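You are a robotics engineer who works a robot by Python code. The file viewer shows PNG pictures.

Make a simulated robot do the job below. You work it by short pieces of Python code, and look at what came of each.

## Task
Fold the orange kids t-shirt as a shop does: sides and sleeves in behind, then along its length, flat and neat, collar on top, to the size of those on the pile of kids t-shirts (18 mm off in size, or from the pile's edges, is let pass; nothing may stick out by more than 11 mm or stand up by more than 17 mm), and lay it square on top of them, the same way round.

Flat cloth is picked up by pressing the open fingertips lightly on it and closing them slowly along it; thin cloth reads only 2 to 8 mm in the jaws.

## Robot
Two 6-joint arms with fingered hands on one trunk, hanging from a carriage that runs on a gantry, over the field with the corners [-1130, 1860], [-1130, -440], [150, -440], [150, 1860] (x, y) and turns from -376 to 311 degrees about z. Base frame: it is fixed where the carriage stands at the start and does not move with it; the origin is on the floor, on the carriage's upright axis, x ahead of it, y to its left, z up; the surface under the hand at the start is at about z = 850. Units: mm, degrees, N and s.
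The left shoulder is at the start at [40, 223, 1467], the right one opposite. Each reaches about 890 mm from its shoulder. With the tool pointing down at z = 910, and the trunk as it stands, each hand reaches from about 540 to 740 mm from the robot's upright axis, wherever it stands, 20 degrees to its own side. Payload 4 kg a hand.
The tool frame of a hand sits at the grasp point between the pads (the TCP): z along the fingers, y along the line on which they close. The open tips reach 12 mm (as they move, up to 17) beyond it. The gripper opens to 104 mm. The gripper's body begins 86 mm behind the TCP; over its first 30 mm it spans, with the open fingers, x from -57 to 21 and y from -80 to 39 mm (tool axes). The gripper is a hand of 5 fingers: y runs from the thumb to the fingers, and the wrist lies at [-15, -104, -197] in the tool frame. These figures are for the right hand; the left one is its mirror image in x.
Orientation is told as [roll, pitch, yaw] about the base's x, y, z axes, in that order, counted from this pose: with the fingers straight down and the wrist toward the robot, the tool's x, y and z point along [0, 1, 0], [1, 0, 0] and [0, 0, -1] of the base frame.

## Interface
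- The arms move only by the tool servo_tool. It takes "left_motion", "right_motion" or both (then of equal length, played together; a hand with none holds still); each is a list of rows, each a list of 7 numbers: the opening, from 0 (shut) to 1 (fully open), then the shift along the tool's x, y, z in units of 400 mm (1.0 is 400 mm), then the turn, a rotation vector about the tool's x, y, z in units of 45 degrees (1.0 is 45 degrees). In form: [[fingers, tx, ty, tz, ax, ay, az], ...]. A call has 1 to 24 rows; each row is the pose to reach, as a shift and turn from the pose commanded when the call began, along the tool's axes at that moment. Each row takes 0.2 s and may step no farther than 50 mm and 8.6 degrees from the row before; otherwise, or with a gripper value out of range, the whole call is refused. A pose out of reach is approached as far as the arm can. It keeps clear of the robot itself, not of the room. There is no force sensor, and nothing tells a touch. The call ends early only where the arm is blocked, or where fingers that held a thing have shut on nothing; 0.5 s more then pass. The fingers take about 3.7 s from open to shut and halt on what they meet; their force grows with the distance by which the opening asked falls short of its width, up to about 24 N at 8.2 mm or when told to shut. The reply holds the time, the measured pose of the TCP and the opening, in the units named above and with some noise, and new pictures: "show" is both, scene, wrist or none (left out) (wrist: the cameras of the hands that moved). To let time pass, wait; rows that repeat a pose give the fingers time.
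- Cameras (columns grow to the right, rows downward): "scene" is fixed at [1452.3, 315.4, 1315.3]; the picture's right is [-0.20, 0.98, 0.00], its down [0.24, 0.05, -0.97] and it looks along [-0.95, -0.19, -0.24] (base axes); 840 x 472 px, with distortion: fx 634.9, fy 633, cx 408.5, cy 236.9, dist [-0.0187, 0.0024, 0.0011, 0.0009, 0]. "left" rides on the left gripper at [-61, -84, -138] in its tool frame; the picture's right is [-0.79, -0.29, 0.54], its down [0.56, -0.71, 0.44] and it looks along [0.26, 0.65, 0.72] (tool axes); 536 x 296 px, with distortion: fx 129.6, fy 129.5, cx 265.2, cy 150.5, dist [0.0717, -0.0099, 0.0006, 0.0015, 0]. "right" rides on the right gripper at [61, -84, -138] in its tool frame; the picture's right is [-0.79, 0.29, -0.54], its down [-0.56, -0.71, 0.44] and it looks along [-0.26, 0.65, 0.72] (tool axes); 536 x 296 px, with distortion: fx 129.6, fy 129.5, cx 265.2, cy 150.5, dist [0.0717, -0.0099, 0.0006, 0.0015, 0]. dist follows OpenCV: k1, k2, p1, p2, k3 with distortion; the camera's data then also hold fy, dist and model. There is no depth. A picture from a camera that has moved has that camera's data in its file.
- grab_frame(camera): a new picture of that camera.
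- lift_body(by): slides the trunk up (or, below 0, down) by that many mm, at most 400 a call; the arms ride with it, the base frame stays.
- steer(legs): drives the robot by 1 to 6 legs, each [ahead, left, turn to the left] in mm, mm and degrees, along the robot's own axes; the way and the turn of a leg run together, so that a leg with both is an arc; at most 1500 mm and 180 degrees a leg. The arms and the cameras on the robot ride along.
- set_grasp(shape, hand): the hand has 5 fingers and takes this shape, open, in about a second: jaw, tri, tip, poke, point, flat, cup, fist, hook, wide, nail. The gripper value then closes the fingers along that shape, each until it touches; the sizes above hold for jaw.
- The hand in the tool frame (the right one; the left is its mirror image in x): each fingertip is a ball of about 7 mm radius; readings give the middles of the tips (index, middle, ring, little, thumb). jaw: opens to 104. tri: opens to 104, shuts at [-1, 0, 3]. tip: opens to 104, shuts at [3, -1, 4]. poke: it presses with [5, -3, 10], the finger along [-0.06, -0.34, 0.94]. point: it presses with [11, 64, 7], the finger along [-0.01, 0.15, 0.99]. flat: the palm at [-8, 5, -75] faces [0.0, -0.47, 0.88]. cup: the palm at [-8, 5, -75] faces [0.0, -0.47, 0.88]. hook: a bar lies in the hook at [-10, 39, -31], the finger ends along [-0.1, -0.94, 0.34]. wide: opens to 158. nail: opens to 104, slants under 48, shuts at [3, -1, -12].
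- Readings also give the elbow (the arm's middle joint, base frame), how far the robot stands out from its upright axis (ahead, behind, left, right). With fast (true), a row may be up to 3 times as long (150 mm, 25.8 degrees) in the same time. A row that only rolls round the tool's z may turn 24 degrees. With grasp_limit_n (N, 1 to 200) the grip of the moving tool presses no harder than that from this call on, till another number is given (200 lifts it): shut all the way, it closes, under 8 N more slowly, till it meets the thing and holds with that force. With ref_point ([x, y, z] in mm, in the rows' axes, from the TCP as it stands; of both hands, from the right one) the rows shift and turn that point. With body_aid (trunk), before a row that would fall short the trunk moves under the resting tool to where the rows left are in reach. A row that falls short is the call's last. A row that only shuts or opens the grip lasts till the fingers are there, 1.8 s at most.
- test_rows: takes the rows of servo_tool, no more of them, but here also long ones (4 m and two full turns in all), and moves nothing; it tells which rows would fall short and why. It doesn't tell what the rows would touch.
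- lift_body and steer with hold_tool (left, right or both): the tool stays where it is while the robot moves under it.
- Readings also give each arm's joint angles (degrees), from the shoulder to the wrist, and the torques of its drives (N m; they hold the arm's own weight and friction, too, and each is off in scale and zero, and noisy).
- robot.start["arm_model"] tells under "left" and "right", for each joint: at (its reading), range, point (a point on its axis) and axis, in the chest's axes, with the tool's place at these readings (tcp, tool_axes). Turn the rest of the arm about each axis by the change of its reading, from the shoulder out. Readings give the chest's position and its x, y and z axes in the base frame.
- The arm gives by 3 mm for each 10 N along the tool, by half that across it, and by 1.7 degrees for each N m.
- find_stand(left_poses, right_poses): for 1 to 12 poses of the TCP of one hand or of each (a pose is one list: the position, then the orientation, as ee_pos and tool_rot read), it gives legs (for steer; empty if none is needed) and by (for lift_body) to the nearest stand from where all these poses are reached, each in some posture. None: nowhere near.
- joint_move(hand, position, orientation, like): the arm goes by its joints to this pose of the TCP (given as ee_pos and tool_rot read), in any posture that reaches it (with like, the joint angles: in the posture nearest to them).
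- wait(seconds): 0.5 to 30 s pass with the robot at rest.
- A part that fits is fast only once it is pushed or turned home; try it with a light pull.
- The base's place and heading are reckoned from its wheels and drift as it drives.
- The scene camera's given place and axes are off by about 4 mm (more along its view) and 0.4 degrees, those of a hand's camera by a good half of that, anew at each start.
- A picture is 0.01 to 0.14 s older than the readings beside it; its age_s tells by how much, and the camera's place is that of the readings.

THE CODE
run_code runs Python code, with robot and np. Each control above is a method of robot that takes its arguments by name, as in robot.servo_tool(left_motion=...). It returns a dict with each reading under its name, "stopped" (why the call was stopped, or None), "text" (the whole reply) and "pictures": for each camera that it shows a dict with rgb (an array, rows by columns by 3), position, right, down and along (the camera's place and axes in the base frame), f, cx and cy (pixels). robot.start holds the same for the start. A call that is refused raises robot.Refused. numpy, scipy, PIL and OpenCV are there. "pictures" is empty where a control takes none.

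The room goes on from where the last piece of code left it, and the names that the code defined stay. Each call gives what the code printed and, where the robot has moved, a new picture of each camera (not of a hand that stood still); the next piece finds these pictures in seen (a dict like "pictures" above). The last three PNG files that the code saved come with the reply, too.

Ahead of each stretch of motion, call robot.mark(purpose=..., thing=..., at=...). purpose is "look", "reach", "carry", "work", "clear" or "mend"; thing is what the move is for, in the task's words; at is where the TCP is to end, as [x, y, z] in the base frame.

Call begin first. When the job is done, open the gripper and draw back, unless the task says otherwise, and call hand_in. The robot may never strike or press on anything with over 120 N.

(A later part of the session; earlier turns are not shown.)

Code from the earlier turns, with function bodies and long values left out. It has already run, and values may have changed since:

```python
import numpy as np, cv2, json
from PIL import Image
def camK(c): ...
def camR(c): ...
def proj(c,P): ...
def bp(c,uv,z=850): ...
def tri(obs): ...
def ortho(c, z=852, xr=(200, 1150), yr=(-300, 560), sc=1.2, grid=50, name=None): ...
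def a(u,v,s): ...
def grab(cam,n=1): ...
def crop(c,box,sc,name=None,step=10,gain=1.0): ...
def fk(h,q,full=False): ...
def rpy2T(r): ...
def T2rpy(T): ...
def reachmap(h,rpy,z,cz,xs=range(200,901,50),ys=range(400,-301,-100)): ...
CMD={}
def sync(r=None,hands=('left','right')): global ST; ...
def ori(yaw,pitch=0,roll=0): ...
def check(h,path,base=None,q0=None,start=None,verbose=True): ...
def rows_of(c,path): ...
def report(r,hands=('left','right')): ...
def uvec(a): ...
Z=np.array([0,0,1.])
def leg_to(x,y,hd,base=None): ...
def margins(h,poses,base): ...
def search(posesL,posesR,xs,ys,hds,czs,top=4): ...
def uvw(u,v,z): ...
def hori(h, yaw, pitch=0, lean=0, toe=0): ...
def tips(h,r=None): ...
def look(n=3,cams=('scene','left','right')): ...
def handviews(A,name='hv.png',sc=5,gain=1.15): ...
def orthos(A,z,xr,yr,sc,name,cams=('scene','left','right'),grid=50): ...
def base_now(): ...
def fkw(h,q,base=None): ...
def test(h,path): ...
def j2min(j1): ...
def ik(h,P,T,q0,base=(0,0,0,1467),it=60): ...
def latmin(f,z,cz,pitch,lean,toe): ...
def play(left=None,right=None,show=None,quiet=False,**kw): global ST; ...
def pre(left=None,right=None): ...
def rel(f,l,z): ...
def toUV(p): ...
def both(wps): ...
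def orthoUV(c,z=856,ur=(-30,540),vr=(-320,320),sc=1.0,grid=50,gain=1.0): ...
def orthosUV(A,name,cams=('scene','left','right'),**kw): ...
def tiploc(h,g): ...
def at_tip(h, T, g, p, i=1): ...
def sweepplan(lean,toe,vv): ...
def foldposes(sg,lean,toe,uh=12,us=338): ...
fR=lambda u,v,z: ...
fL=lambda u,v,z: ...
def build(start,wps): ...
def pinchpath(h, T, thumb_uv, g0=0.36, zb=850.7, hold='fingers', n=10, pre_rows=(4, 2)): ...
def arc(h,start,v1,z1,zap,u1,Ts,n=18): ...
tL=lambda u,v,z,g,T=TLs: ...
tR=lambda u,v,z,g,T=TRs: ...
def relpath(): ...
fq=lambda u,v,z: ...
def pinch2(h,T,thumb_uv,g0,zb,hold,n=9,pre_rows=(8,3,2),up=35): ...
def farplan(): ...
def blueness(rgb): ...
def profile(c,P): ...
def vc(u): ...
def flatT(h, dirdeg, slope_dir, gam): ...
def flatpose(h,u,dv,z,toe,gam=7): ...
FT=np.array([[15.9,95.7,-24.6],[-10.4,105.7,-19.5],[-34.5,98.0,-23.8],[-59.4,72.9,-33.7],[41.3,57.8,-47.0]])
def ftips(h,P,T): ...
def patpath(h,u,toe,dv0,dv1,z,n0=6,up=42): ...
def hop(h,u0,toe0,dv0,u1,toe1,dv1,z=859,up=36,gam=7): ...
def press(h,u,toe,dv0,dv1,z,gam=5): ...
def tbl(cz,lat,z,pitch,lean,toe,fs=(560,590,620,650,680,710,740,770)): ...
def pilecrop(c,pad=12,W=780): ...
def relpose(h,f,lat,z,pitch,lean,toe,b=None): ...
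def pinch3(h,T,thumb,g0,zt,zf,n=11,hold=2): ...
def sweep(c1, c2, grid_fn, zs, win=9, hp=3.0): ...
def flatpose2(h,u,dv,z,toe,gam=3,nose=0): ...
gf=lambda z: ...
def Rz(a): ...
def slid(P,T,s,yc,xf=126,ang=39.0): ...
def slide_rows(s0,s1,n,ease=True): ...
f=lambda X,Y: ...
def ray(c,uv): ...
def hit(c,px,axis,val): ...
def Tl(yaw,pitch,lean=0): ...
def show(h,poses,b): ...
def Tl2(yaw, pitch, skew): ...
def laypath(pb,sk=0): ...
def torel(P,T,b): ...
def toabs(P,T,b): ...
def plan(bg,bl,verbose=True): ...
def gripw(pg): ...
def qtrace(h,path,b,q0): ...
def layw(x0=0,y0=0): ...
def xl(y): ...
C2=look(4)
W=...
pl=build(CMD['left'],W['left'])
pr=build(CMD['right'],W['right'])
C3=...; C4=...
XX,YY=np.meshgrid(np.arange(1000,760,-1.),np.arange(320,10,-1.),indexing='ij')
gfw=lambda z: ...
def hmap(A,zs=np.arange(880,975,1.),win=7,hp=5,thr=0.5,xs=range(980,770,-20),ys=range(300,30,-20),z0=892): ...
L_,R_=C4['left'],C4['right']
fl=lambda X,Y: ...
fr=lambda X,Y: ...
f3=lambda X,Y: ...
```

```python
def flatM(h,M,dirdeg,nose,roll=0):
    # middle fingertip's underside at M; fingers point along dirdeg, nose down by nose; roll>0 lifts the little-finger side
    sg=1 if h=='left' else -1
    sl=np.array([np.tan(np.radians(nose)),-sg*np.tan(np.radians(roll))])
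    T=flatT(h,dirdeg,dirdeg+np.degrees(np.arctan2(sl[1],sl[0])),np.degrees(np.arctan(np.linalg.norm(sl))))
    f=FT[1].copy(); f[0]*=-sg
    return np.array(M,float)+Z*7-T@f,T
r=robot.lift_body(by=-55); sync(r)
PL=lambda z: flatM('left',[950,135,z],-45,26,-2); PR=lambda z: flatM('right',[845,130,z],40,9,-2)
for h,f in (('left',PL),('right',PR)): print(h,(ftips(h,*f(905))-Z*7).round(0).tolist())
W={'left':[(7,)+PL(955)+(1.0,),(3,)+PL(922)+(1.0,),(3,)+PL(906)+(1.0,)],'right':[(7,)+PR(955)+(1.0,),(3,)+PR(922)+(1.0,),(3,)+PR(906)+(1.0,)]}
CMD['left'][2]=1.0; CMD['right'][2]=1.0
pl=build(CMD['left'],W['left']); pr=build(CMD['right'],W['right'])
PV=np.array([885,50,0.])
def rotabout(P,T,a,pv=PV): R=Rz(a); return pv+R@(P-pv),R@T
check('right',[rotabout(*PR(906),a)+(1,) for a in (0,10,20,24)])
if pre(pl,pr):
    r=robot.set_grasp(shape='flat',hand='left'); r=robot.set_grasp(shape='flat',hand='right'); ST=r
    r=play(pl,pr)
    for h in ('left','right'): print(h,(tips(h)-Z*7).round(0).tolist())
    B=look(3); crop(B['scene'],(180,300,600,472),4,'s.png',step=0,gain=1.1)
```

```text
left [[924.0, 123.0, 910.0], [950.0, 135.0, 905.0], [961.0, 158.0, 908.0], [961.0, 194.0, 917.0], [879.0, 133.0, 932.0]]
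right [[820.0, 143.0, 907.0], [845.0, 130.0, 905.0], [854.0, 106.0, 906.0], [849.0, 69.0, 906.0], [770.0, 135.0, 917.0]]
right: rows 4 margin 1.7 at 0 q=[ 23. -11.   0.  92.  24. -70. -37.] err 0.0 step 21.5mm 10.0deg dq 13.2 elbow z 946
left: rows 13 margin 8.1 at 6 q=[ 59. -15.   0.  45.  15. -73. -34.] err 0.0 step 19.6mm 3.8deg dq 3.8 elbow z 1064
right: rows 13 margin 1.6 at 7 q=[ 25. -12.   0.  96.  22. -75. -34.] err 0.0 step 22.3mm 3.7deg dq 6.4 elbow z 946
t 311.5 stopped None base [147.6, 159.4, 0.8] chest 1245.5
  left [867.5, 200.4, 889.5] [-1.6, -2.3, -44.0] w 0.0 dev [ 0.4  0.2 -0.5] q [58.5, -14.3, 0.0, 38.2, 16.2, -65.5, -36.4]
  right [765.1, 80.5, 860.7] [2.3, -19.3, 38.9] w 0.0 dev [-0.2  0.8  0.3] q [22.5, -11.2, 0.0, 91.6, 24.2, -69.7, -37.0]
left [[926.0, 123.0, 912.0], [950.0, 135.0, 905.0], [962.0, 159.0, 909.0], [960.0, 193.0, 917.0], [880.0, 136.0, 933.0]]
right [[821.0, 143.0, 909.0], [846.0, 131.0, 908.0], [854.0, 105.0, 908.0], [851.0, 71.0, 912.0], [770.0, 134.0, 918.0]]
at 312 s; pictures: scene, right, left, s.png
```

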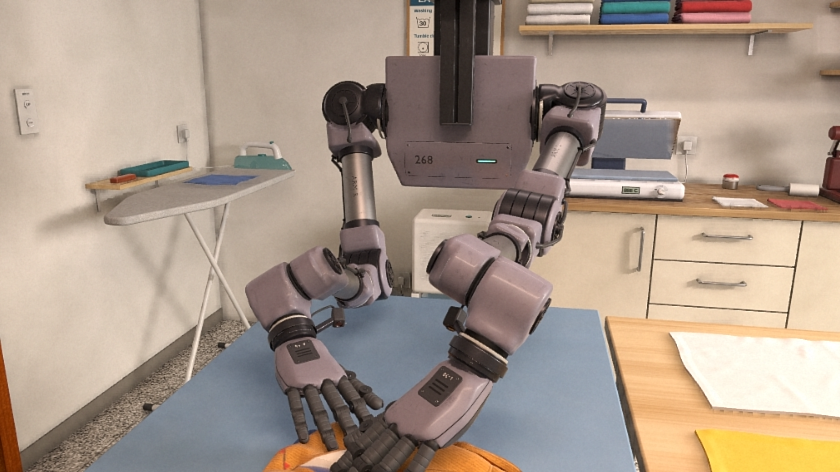

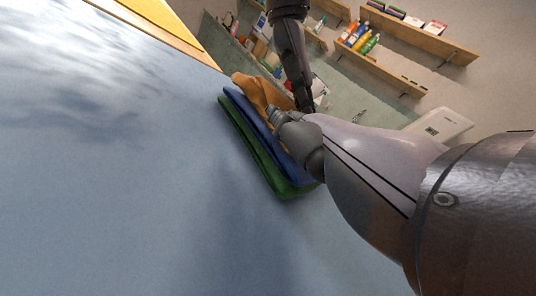

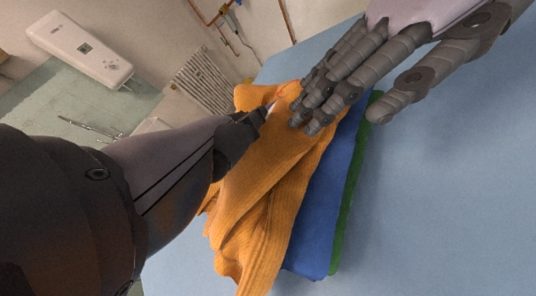

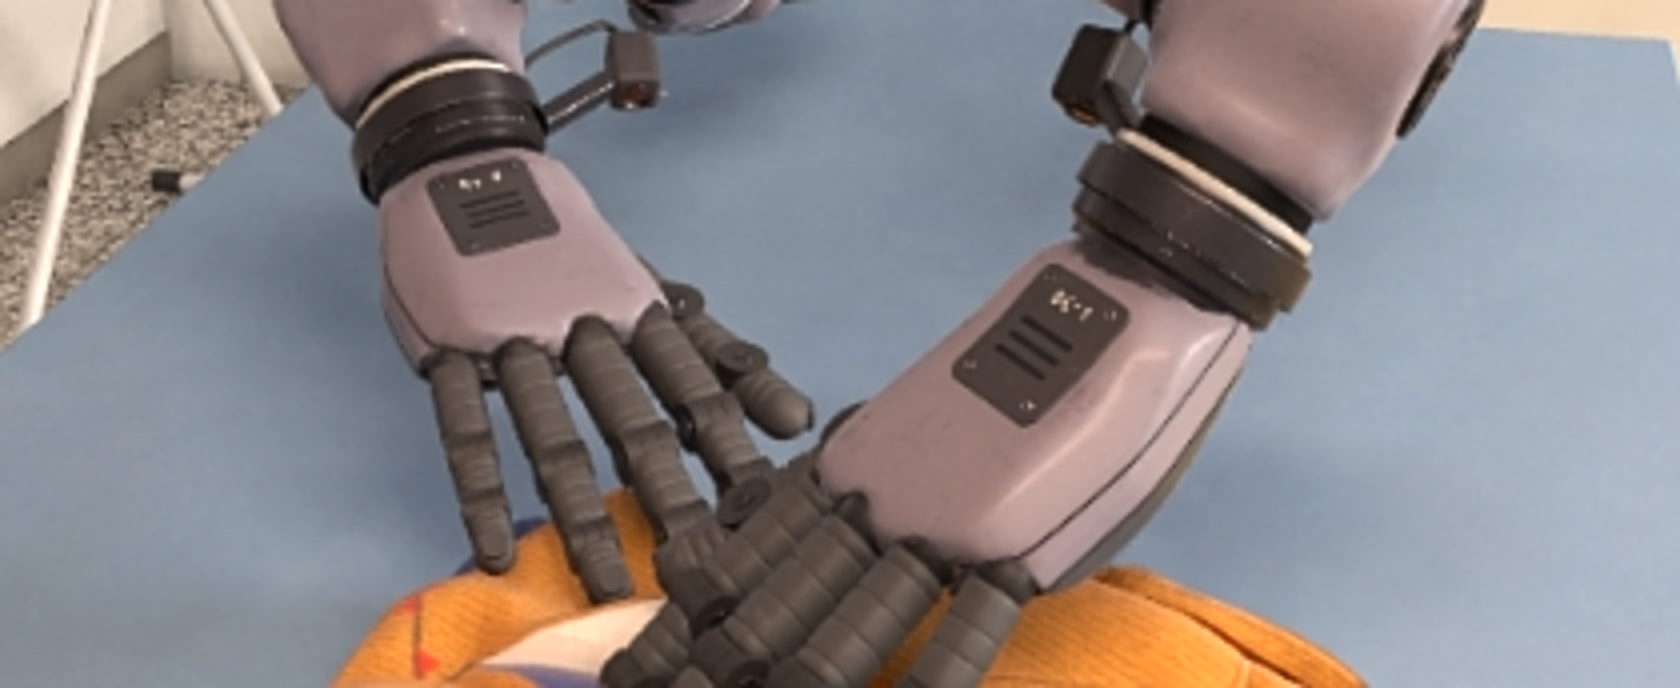

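```python
pl=build(CMD['left'],[(2,)+PL(900)+(1.0,),(6,)+PL(900)+(1.0,)])
pr=[PR(905)+(1.0,),PR(903.5)+(1.0,)]+[rotabout(*PR(903.5),a)+(1.0,) for a in (1.5,3.5,6,8.5,10.5,12)]
if pre(pl,pr):
    r=play(pl,pr)
    for h in ('left','right'): print(h,(tips(h)-Z*7).round(0).tolist())
    B=look(3); crop(B['left'],(170,30,430,296),4,'hv.png',step=0,gain=1.15); crop(B['right'],(190,50,350,220),5,'s.png',step=0,gain=1.3)
```

```text
left: rows 8 margin 8.7 at 0 q=[ 59. -14.   0.  37.  16. -65. -37.] err 0.0 step 3.5mm 0.0deg dq 0.5 elbow z 1098
right: rows 8 margin 1.7 at 0 q=[ 23. -11.   0.  91.  24. -70. -37.] err 0.0 step 5.4mm 2.5deg dq 3.3 elbow z 945
t 313.8 stopped None base [147.6, 159.4, 0.8] chest 1245.5
  left [868.1, 200.4, 883.7] [-1.6, -2.4, -43.9] w 0.0 dev [ 1.   0.2 -0.3] q [58.6, -14.2, 0.0, 36.9, 16.6, -64.3, -36.8]
  right [761.7, 54.4, 858.2] [2.2, -19.0, 50.7] w 0.0 dev [-0.   0.3  0.3] q [26.0, -3.0, 0.0, 88.1, 39.5, -76.4, -45.4]
left [[927.0, 123.0, 906.0], [951.0, 135.0, 900.0], [962.0, 159.0, 904.0], [961.0, 194.0, 911.0], [880.0, 136.0, 927.0]]
right [[803.0, 127.0, 906.0], [830.0, 121.0, 903.0], [844.0, 97.0, 905.0], [848.0, 63.0, 909.0], [756.0, 109.0, 916.0]]
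at 314 s; pictures: scene, right, left, hv.png, s.png
```

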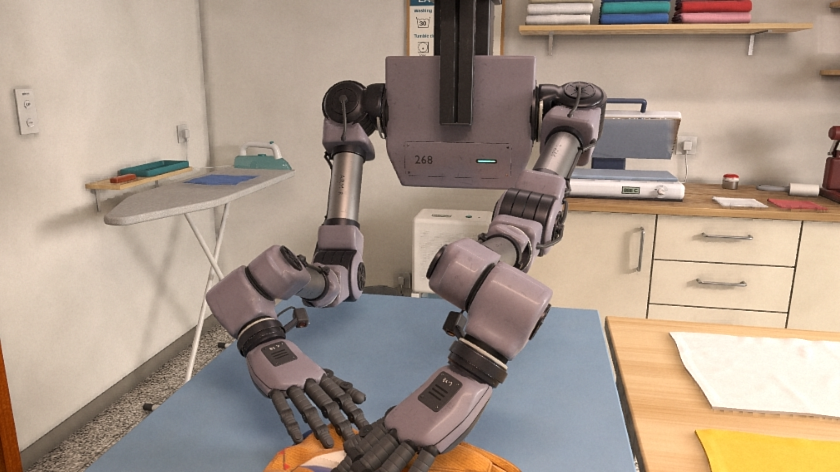

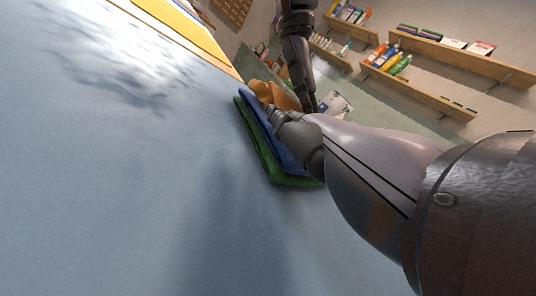

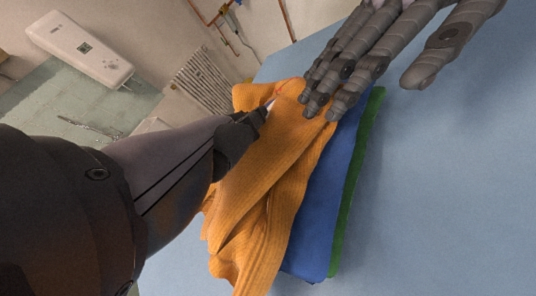

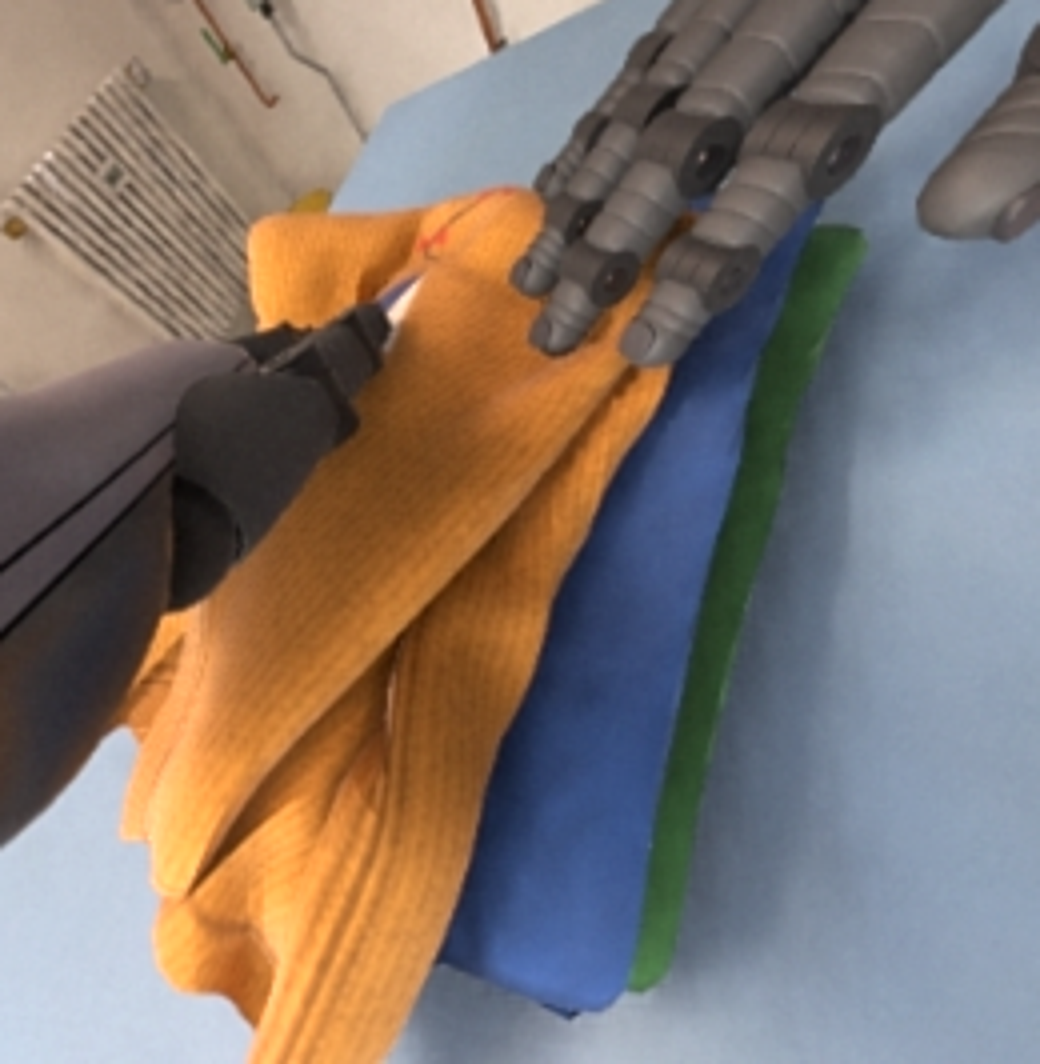

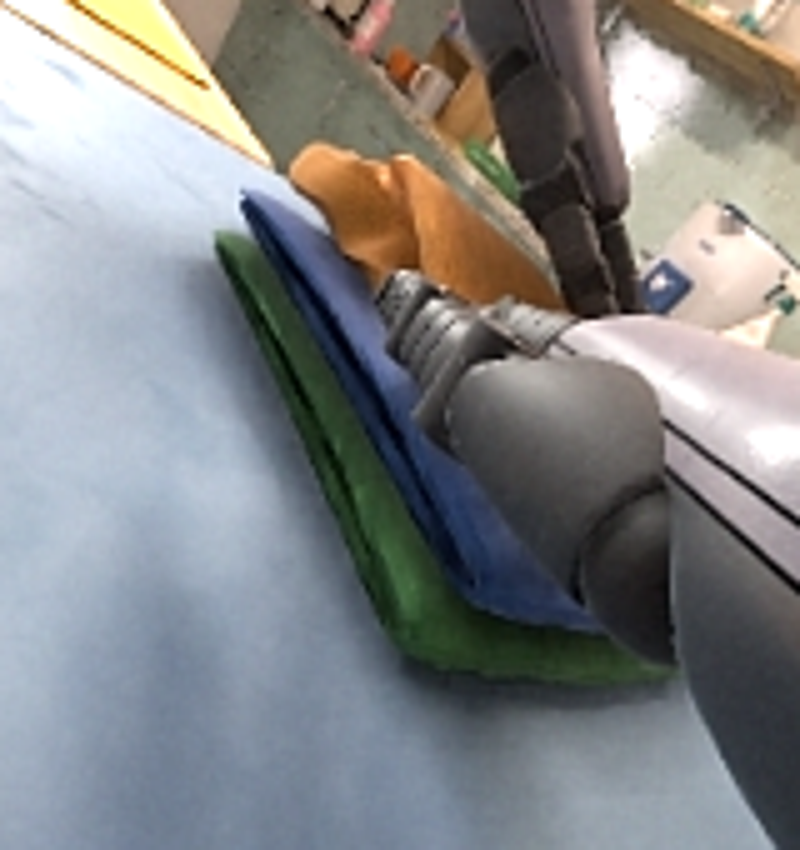

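```python
pl=build(CMD['left'],[(5,)+PL(894)+(1.0,),(4,)+PL(894)+(1.0,)])
pr=build(CMD['right'],[(2,)+rotabout(*PR(920),10)+(1.0,),(3,)+rotabout(*PR(920),0)+(1.0,),(4,)+PR(895.5)+(1.0,)])
if pre(pl,pr):
    r=play(pl,pr)
    for h,f in (('left',PL(894)),('right',PR(895.5))): print(h,(tips(h)-ftips(h,*f))[:,2].round(1),r[h+'_joint torques'])
    B=look(3); crop(B['left'],(170,30,430,296),4,'hv.png',step=0,gain=1.15); crop(B['right'],(190,50,350,220),5,'s.png',step=0,gain=1.3)
```

```text
left: rows 9 margin 8.8 at 0 q=[ 59. -14.   0.  37.  16. -64. -37.] err 0.0 step 1.6mm 0.0deg dq 0.4 elbow z 1098
right: rows 9 margin 1.7 at 4 q=[ 23. -12.   0.  93.  23. -72. -36.] err 0.0 step 9.6mm 3.3deg dq 4.8 elbow z 944
t 316.1 stopped None base [147.6, 159.3, 0.8] chest 1245.5
  left [869.0, 199.5, 879.4] [-1.6, -3.1, -43.9] w 95.8 dev [ 1.9 -0.7  1.4] q [58.3, -14.1, 0.0, 36.6, 17.0, -63.2, -37.3]
  right [765.8, 79.7, 851.4] [2.2, -19.7, 39.0] w 0.0 dev [0.5 0.  1.5] q [22.1, -10.7, 0.0, 90.6, 25.3, -68.1, -38.0]
left [2.4 4.1 2.6 1.9 2.4] [18.89, -2.76, -0.45, 6.26, -0.46, -0.01, 0.0]
right [3.1 4.9 4.6 6.8 1.8] [14.9, -1.45, -0.29, 5.1, -0.23, 0.45, 0.08]
at 316 s; pictures: scene, right, left, hv.png, s.png
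```

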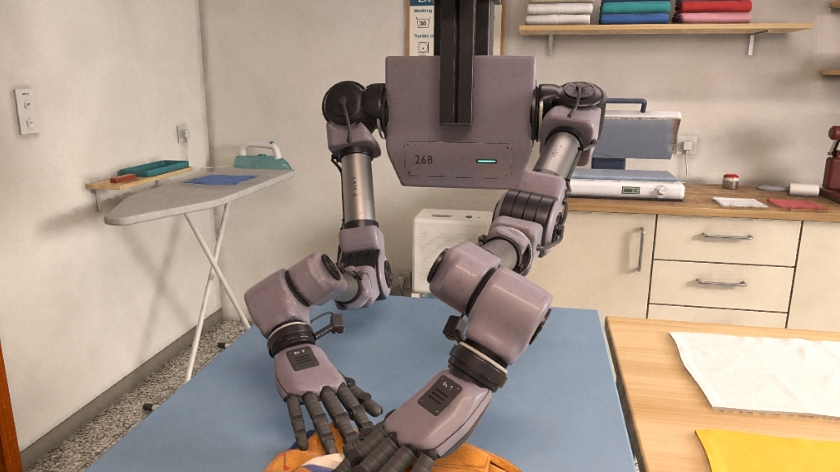

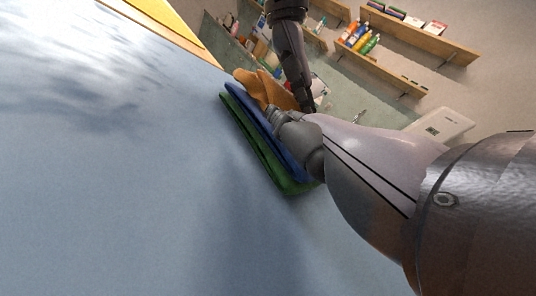

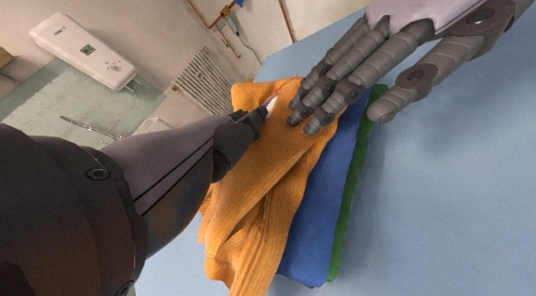

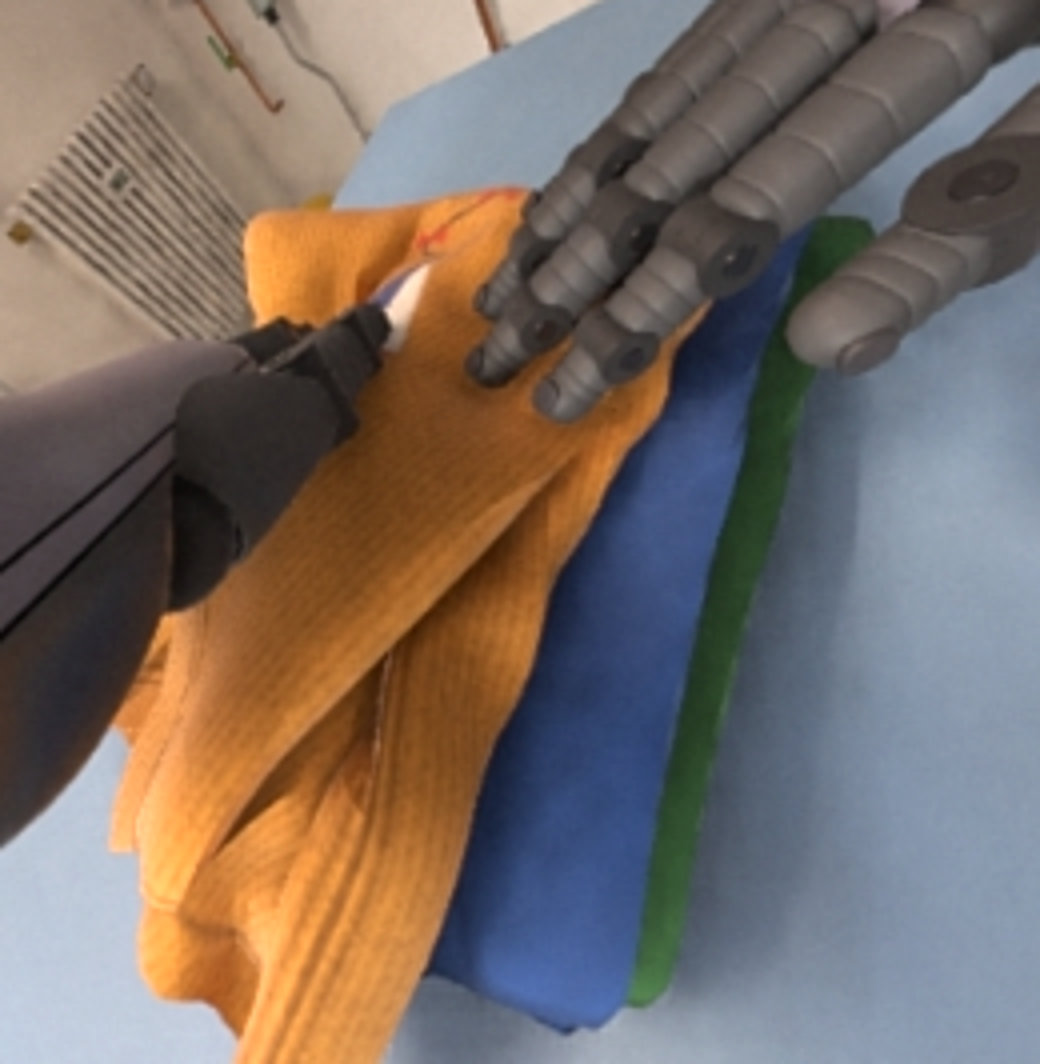

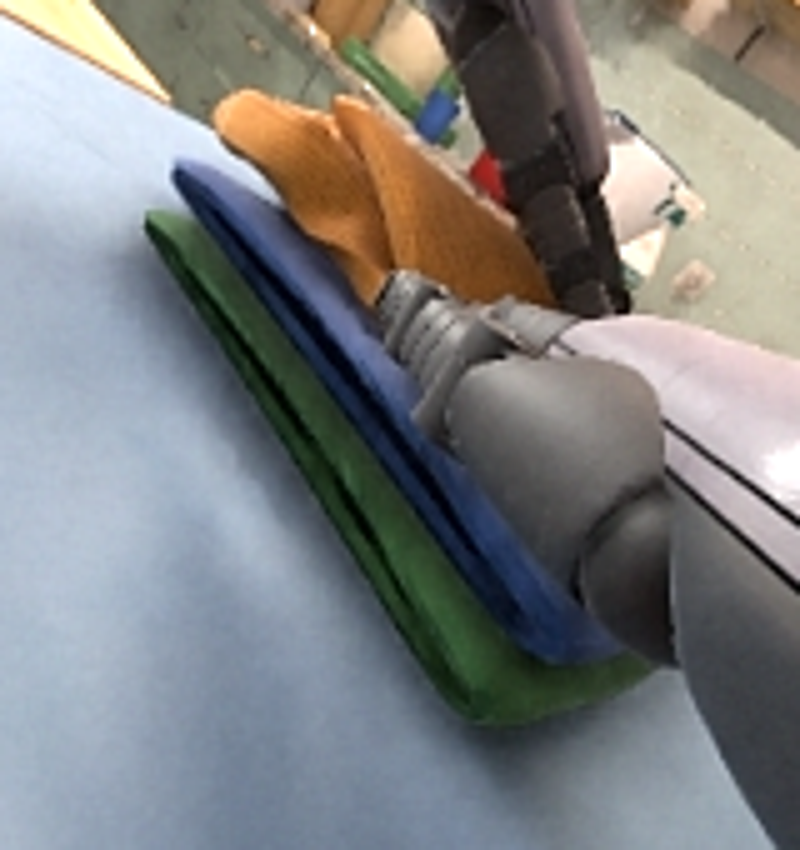

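```python
pr=[rotabout(*PR(896),a)+(1.0,) for a in (1.5,3.5,6,8.5,10.5,12)]
r=play(None,pr)
B=look(3); crop(B['left'],(170,30,430,296),4,'hv.png',step=0,gain=1.15); crop(B['right'],(190,50,350,220),5,'s.png',step=0,gain=1.3)
```

```text
t 317.8 stopped None base [147.6, 159.4, 0.8] chest 1245.5
  right [763.3, 55.4, 852.1] [1.7, -19.7, 50.9] w 95.8 dev [1.6 1.3 1.7] q [25.5, -2.9, 0.0, 87.4, 40.0, -74.9, -46.7]
at 319 s; pictures: scene, right, left, hv.png, s.png
```

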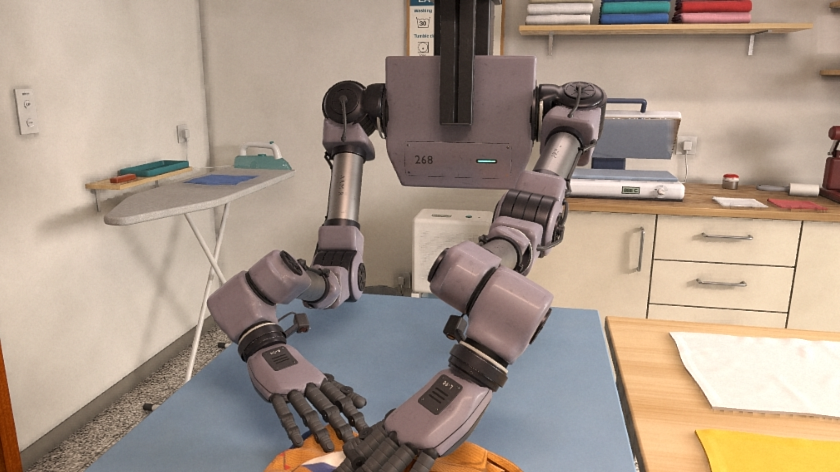

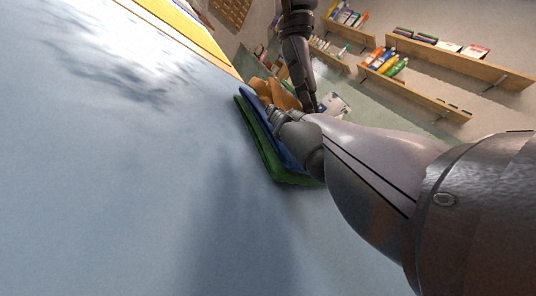

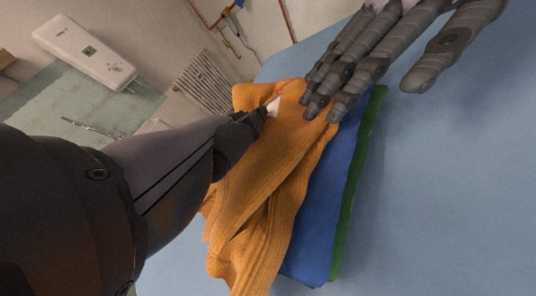

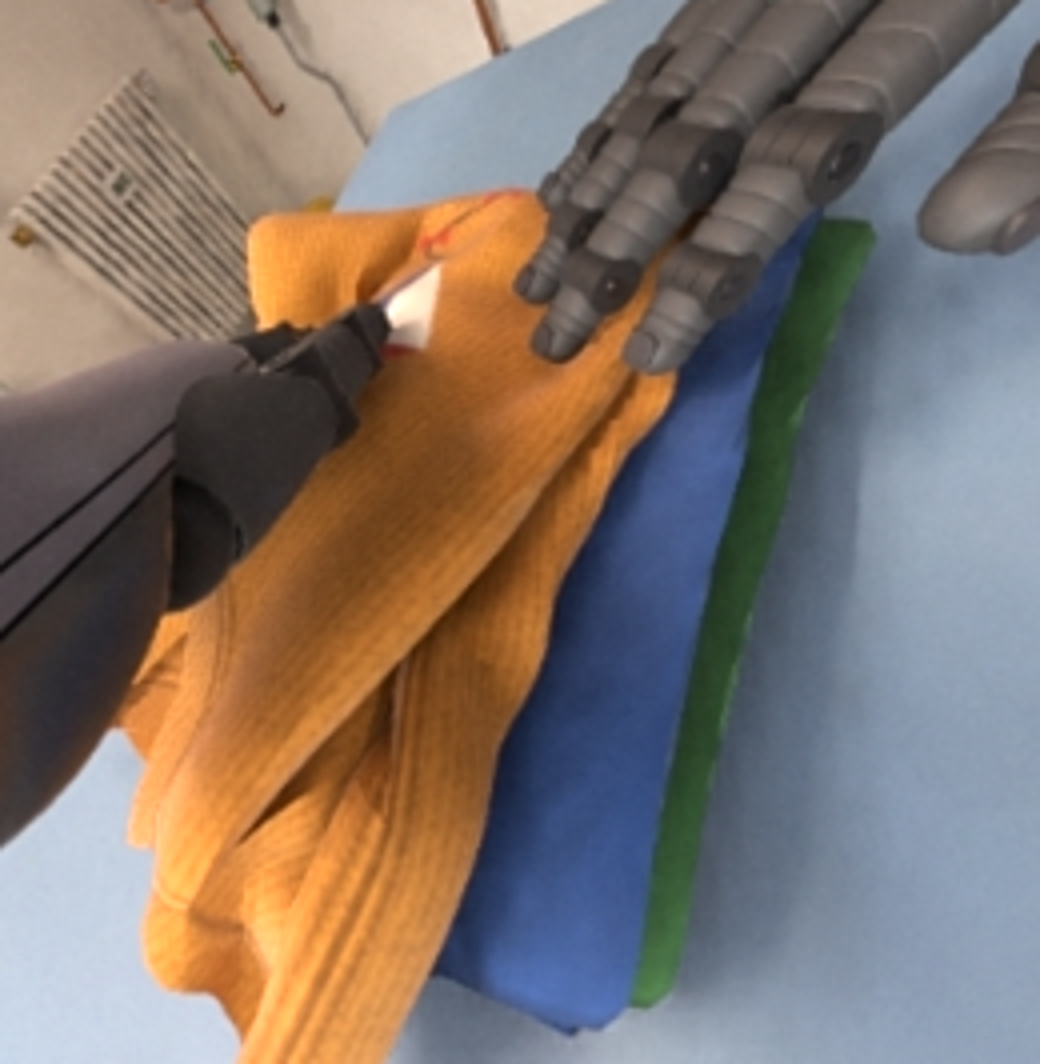

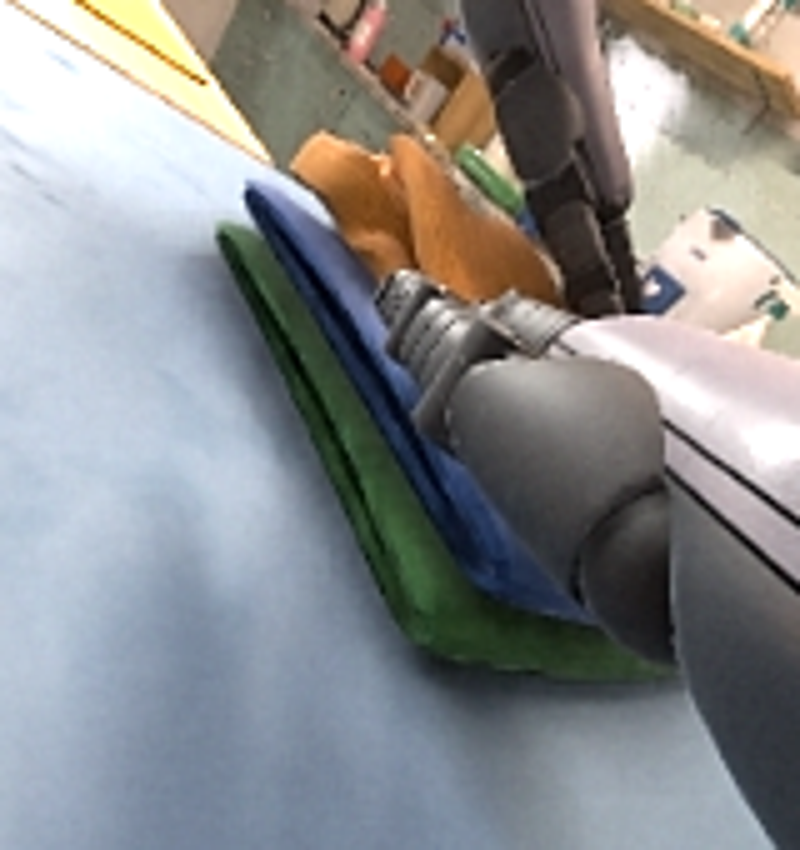

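```python
pl=build(CMD['left'],[(3,)+PL(945)+(1.0,),(6,np.array([835,300,1000.]),hori('left',0,8,12,25),1.0)])
pr=build(CMD['right'],[(3,)+rotabout(*PR(945),12)+(1.0,),(6,np.array([810,35,990.]),hori('right',0,6,12,30),1.0)])
if pre(pl,pr):
    r=play(pl,pr)
    r=robot.set_grasp(shape='jaw',hand='left'); r=robot.set_grasp(shape='jaw',hand='right'); ST=r
    C5=look(6)
    a_=crop(C5['left'],(240,80,460,270),4,step=0,gain=1.2); b_=crop(C5['right'],(90,60,300,250),4,step=0,gain=1.2)
    o=Image.new('RGB',(a_.width+b_.width,b_.height)); o.paste(a_,(0,0)); o.paste(b_,(a_.width,0)); o.save('hv.png')
    orthos(C5,915,(750,1010),(10,330),2.5,'o.png',cams=('left','right'),grid=20); _=hmap(C5,z0=887)
```

```text
left: rows 9 margin 8.1 at 2 q=[ 59. -15.   0.  44.  15. -72. -34.] err 0.0 step 27.1mm 3.6deg dq 7.2 elbow z 1037
right: rows 9 margin 11.3 at 0 q=[ 26.  -3.   0.  89.  40. -77. -45.] err 0.0 step 21.1mm 4.1deg dq 5.3 elbow z 950
t 322.1 stopped None base [147.6, 159.4, 0.8] chest 1245.5
  left [834.5, 300.2, 998.8] [-12.1, -8.0, -24.8] w 0.0 dev [-0.5  0.2 -1.2] q [47.6, -4.9, 0.0, 78.5, 22.2, -86.8, -12.8]
  right [810.0, 35.8, 989.7] [12.1, -5.9, 30.0] w 95.8 dev [ 0.   0.8 -0.3] q [45.0, -5.5, 0.0, 82.9, 23.2, -91.9, -14.8]
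y     300  280  260  240  220  200  180  160  140  120  100   80   60   40
980      .    .    .    .    .    .   34   30    .    .    .    .    .    .
960      .    .    .    .    .   29   29   32    .    .    .    .    .    .
940     62   15   15   24   26   31   30   33   32    .    .    .    .    .
920     61    .    .    .   26    .   34   37   37    .   31   32   46    .
900     58    .    .    .   46   82    .   29   37   35   33   60   25    .
880     53    .    .   41   46    .    .    .   41   38   32   26   26   15
860     54    .    .   36    .    .    .    .   42   42   35    .    .   10
840      .    .   49   37   36   34   26    .    .    .   26    .    .   -7
820     52    .   -1   10   34   32   27   24   22   24   30   17   16   -7
800     51    .    .   14   -7   -7   16   13   12   13    .   17   18    .
780      .   47    .   -7   -6   -5   -3   -3    1    2    9   -7    .   12
at 330 s; pictures: scene, right, left, hv.png, o.png
```

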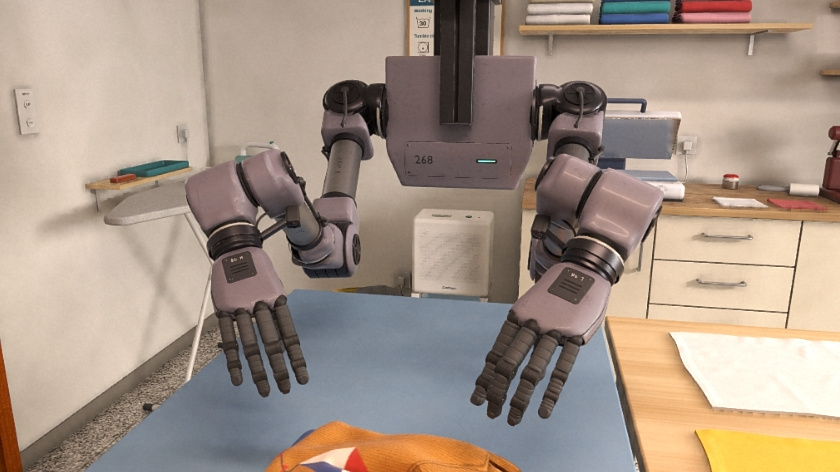

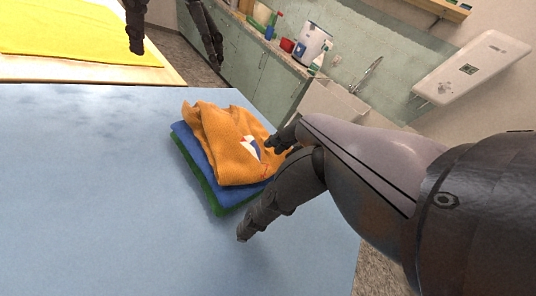

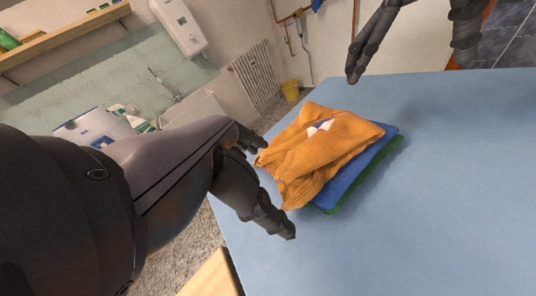

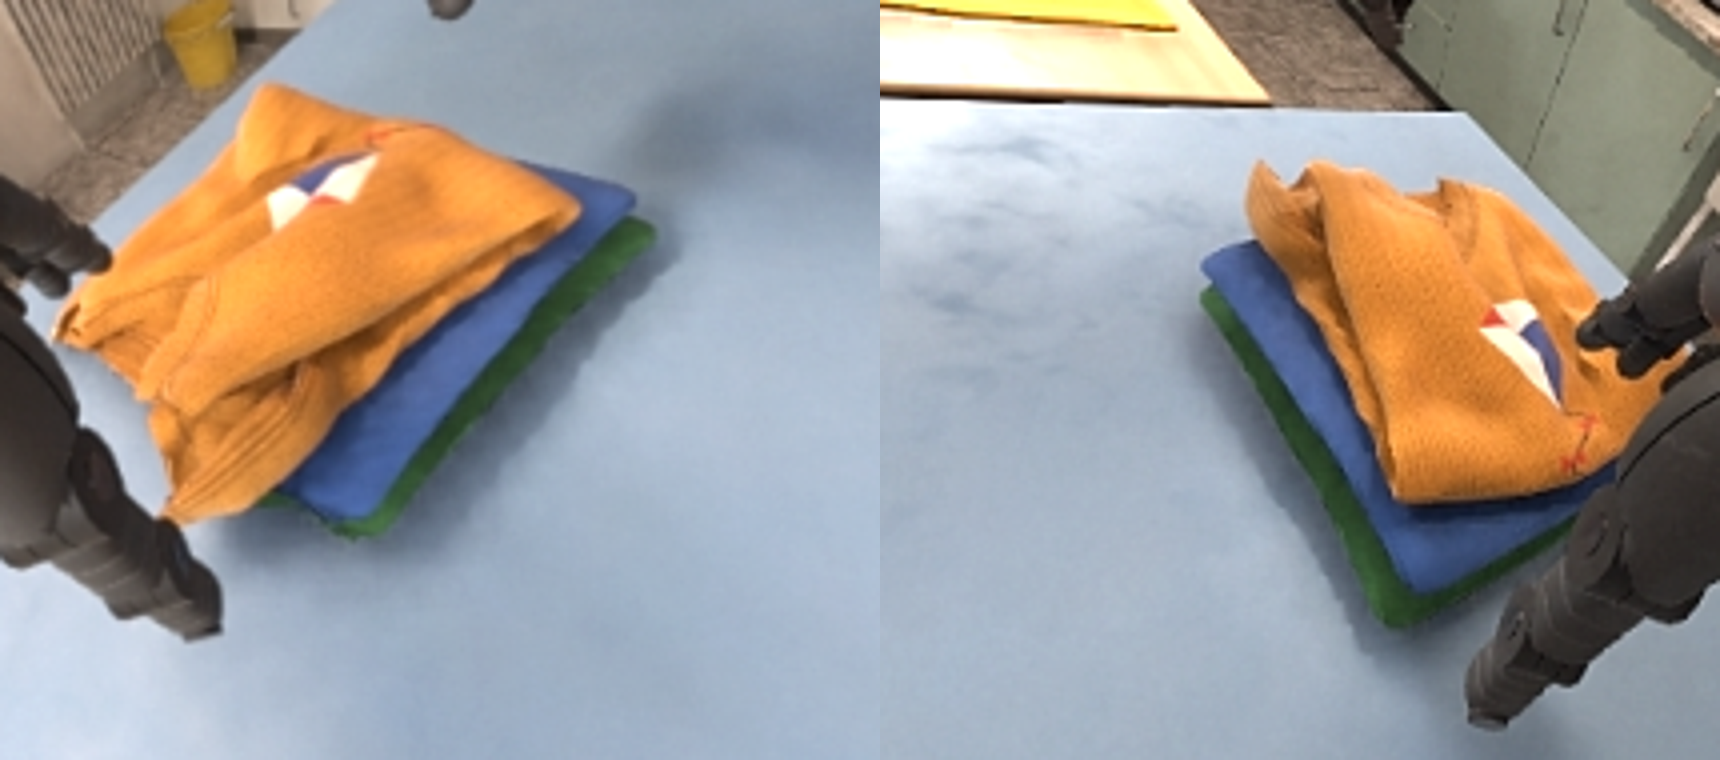

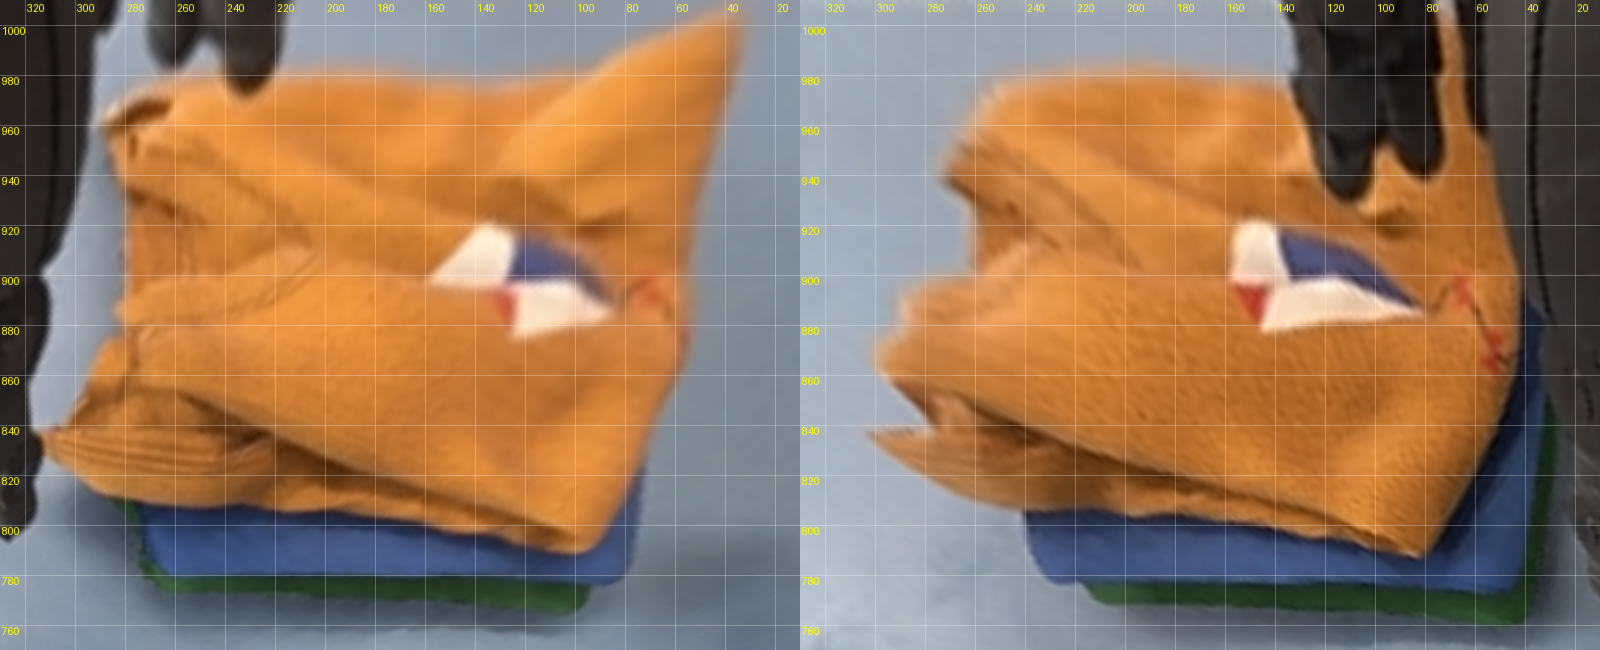

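```python
def bythumb(h,p,T,g): return np.array(p,float)-T@tiploc(h,g)[4]     # p = centre of the thumb ball
Tc=hori('left',0,42,6,42); g=0.45
P0=bythumb('left',[796,212,925],Tc,g); P1=bythumb('left',[806,203,910],Tc,g); P2=bythumb('left',[837,175,908],Tc,g)
print((P2+tiploc('left',g)@Tc.T).round(0).tolist())
CMD['left'][2]=1.0; CMD['right'][2]=1.0
pl=build(CMD['left'],[(10,P0,Tc,0.5),(3,P1,Tc,g)])
Tr_=hori('right',0,25,8,38)
pr=build(CMD['right'],[(13,np.array([765,55,945.]),Tr_,0.45)])
check('left',[(P1,Tc,g),(P2,Tc,g),(np.array([808,160,915.]),hori('left',0,36,8,36),0)])
if pre(pl,pr):
    r=play(pl,pr)
    B=look(4); crop(B['left'],(200,90,380,250),5,'hv.png',step=0,gain=1.3); crop(B['right'],(130,60,310,220),5,'s.png',step=0,gain=1.3); print(tips('left').round(0))
```

```text
[[865.0, 139.0, 949.0], [878.0, 151.0, 948.0], [891.0, 165.0, 950.0], [901.0, 187.0, 957.0], [837.0, 175.0, 908.0]]
left: rows 3 margin -2.4 at 2 q=[ 26. -17.   0.  86.  34. -56. -41.] err 0.0 step 47.6mm 7.8deg dq 15.9 elbow z 963
left: rows 13 margin 6.1 at 10 q=[ 28.  -9.   0.  87.  49. -58. -46.] err 0.0 step 14.2mm 3.7deg dq 5.0 elbow z 959
right: rows 13 margin 10.2 at 12 q=[ 26.  -4.   0. 101.  36. -77. -28.] err 0.0 step 6.4mm 1.6deg dq 1.7 elbow z 949
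t 335.5 stopped None base [147.6, 159.4, 0.8] chest 1245.5
  left [822.3, 189.3, 932.8] [-5.9, -42.1, -41.9] w 48.5 dev [ 0.4  0.2 -0.2] q [29.0, -9.1, 0.0, 83.9, 49.7, -56.4, -48.4]
  right [765.1, 55.9, 944.8] [8.1, -25.0, 37.7] w 48.1 dev [ 0.1  0.9 -0.2] q [25.6, -4.1, 0.0, 100.9, 35.8, -77.0, -27.7]
[[836. 165. 953.]
 [848. 179. 950.]
 [860. 194. 952.]
 [871. 215. 958.]
 [807. 203. 909.]]
at 335 s; pictures: scene, right, left, hv.png, s.png
```

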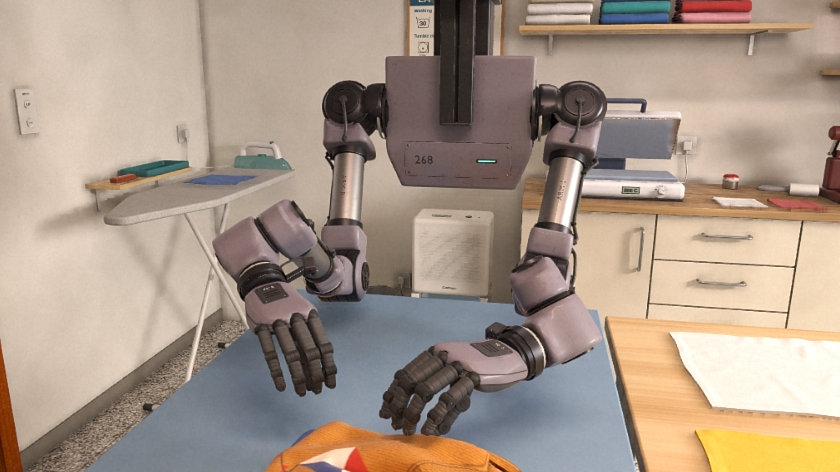

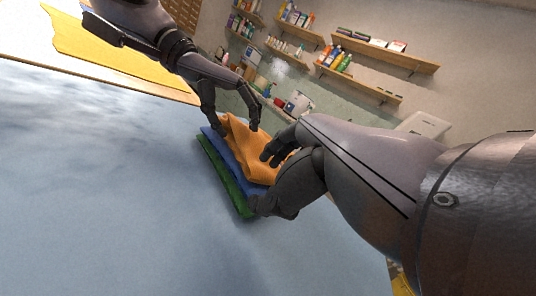

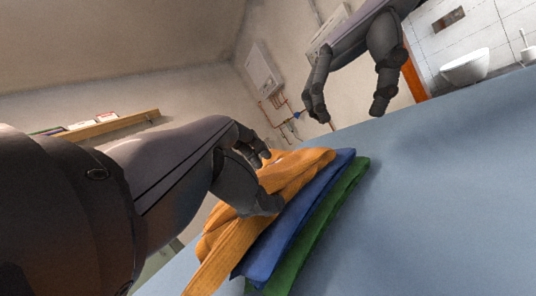

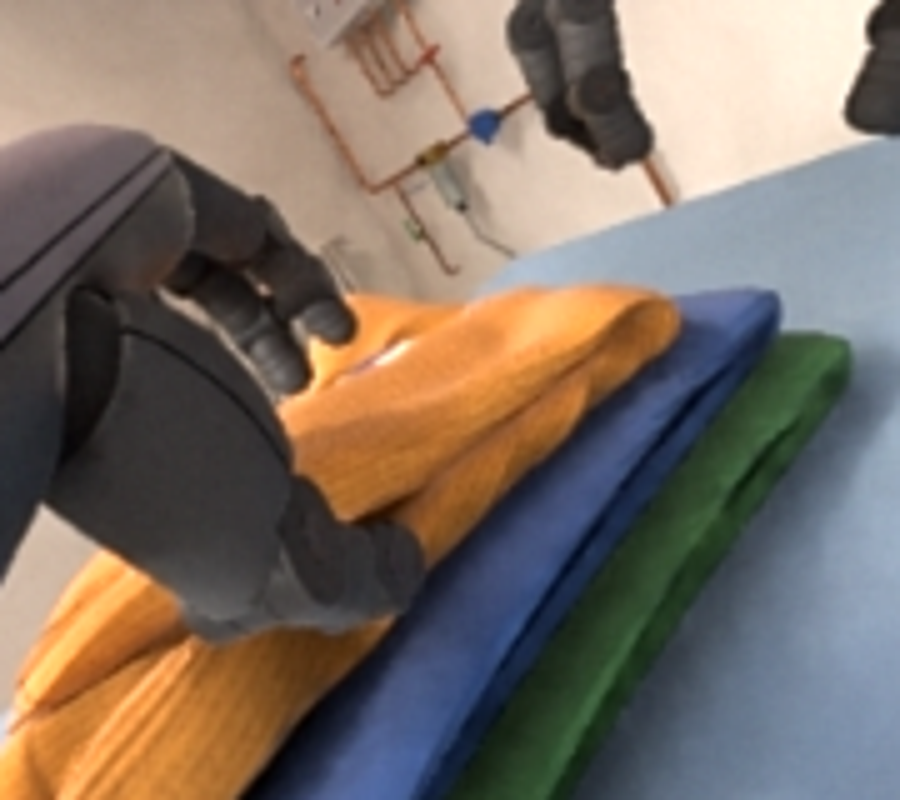

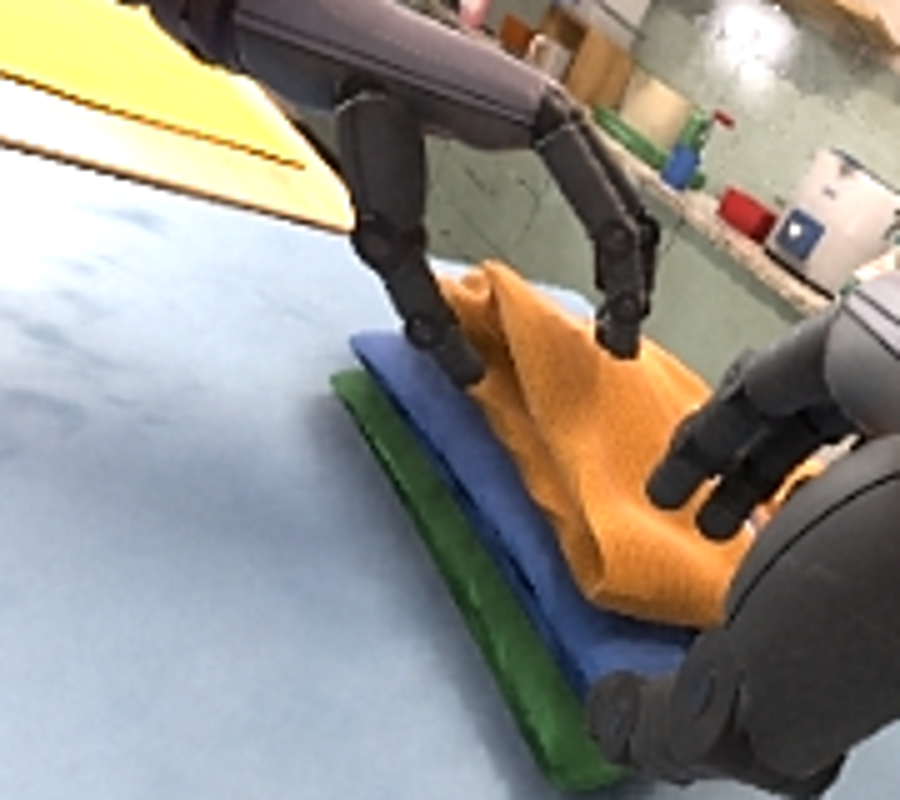

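```python
import inspect
A=look(3)
for k in A: print(k,A[k]['position'])
crop(A['scene'],(220,300,480,460),4,'s.png',step=0,gain=1.1)
a_=crop(A['left'],(130,60,400,280),3,step=0,gain=1.15); b_=crop(A['right'],(130,60,400,280),3,step=0,gain=1.15)
o=Image.new('RGB',(a_.width*2,a_.height)); o.paste(a_,(0,0)); o.paste(b_,(a_.width,0)); o.save('hv.png')
orthos(A,905,(740,1020),(0,340),1.8,'o.png')
print(tips('left').round(0)); print(tips('right').round(0))
```

```text
scene [1452.3  315.4 1315.3]
left [674.3 260.1 982.2]
right [ 632.3    4.5 1041.8]
[[836. 165. 953.]
 [848. 179. 950.]
 [860. 194. 952.]
 [871. 215. 958.]
 [807. 203. 909.]]
[[783.  81. 955.]
 [796.  67. 954.]
 [807.  51. 954.]
 [817.  31. 962.]
 [744.  40. 929.]]
at 335 s; pictures: s.png, hv.png, o.png
```

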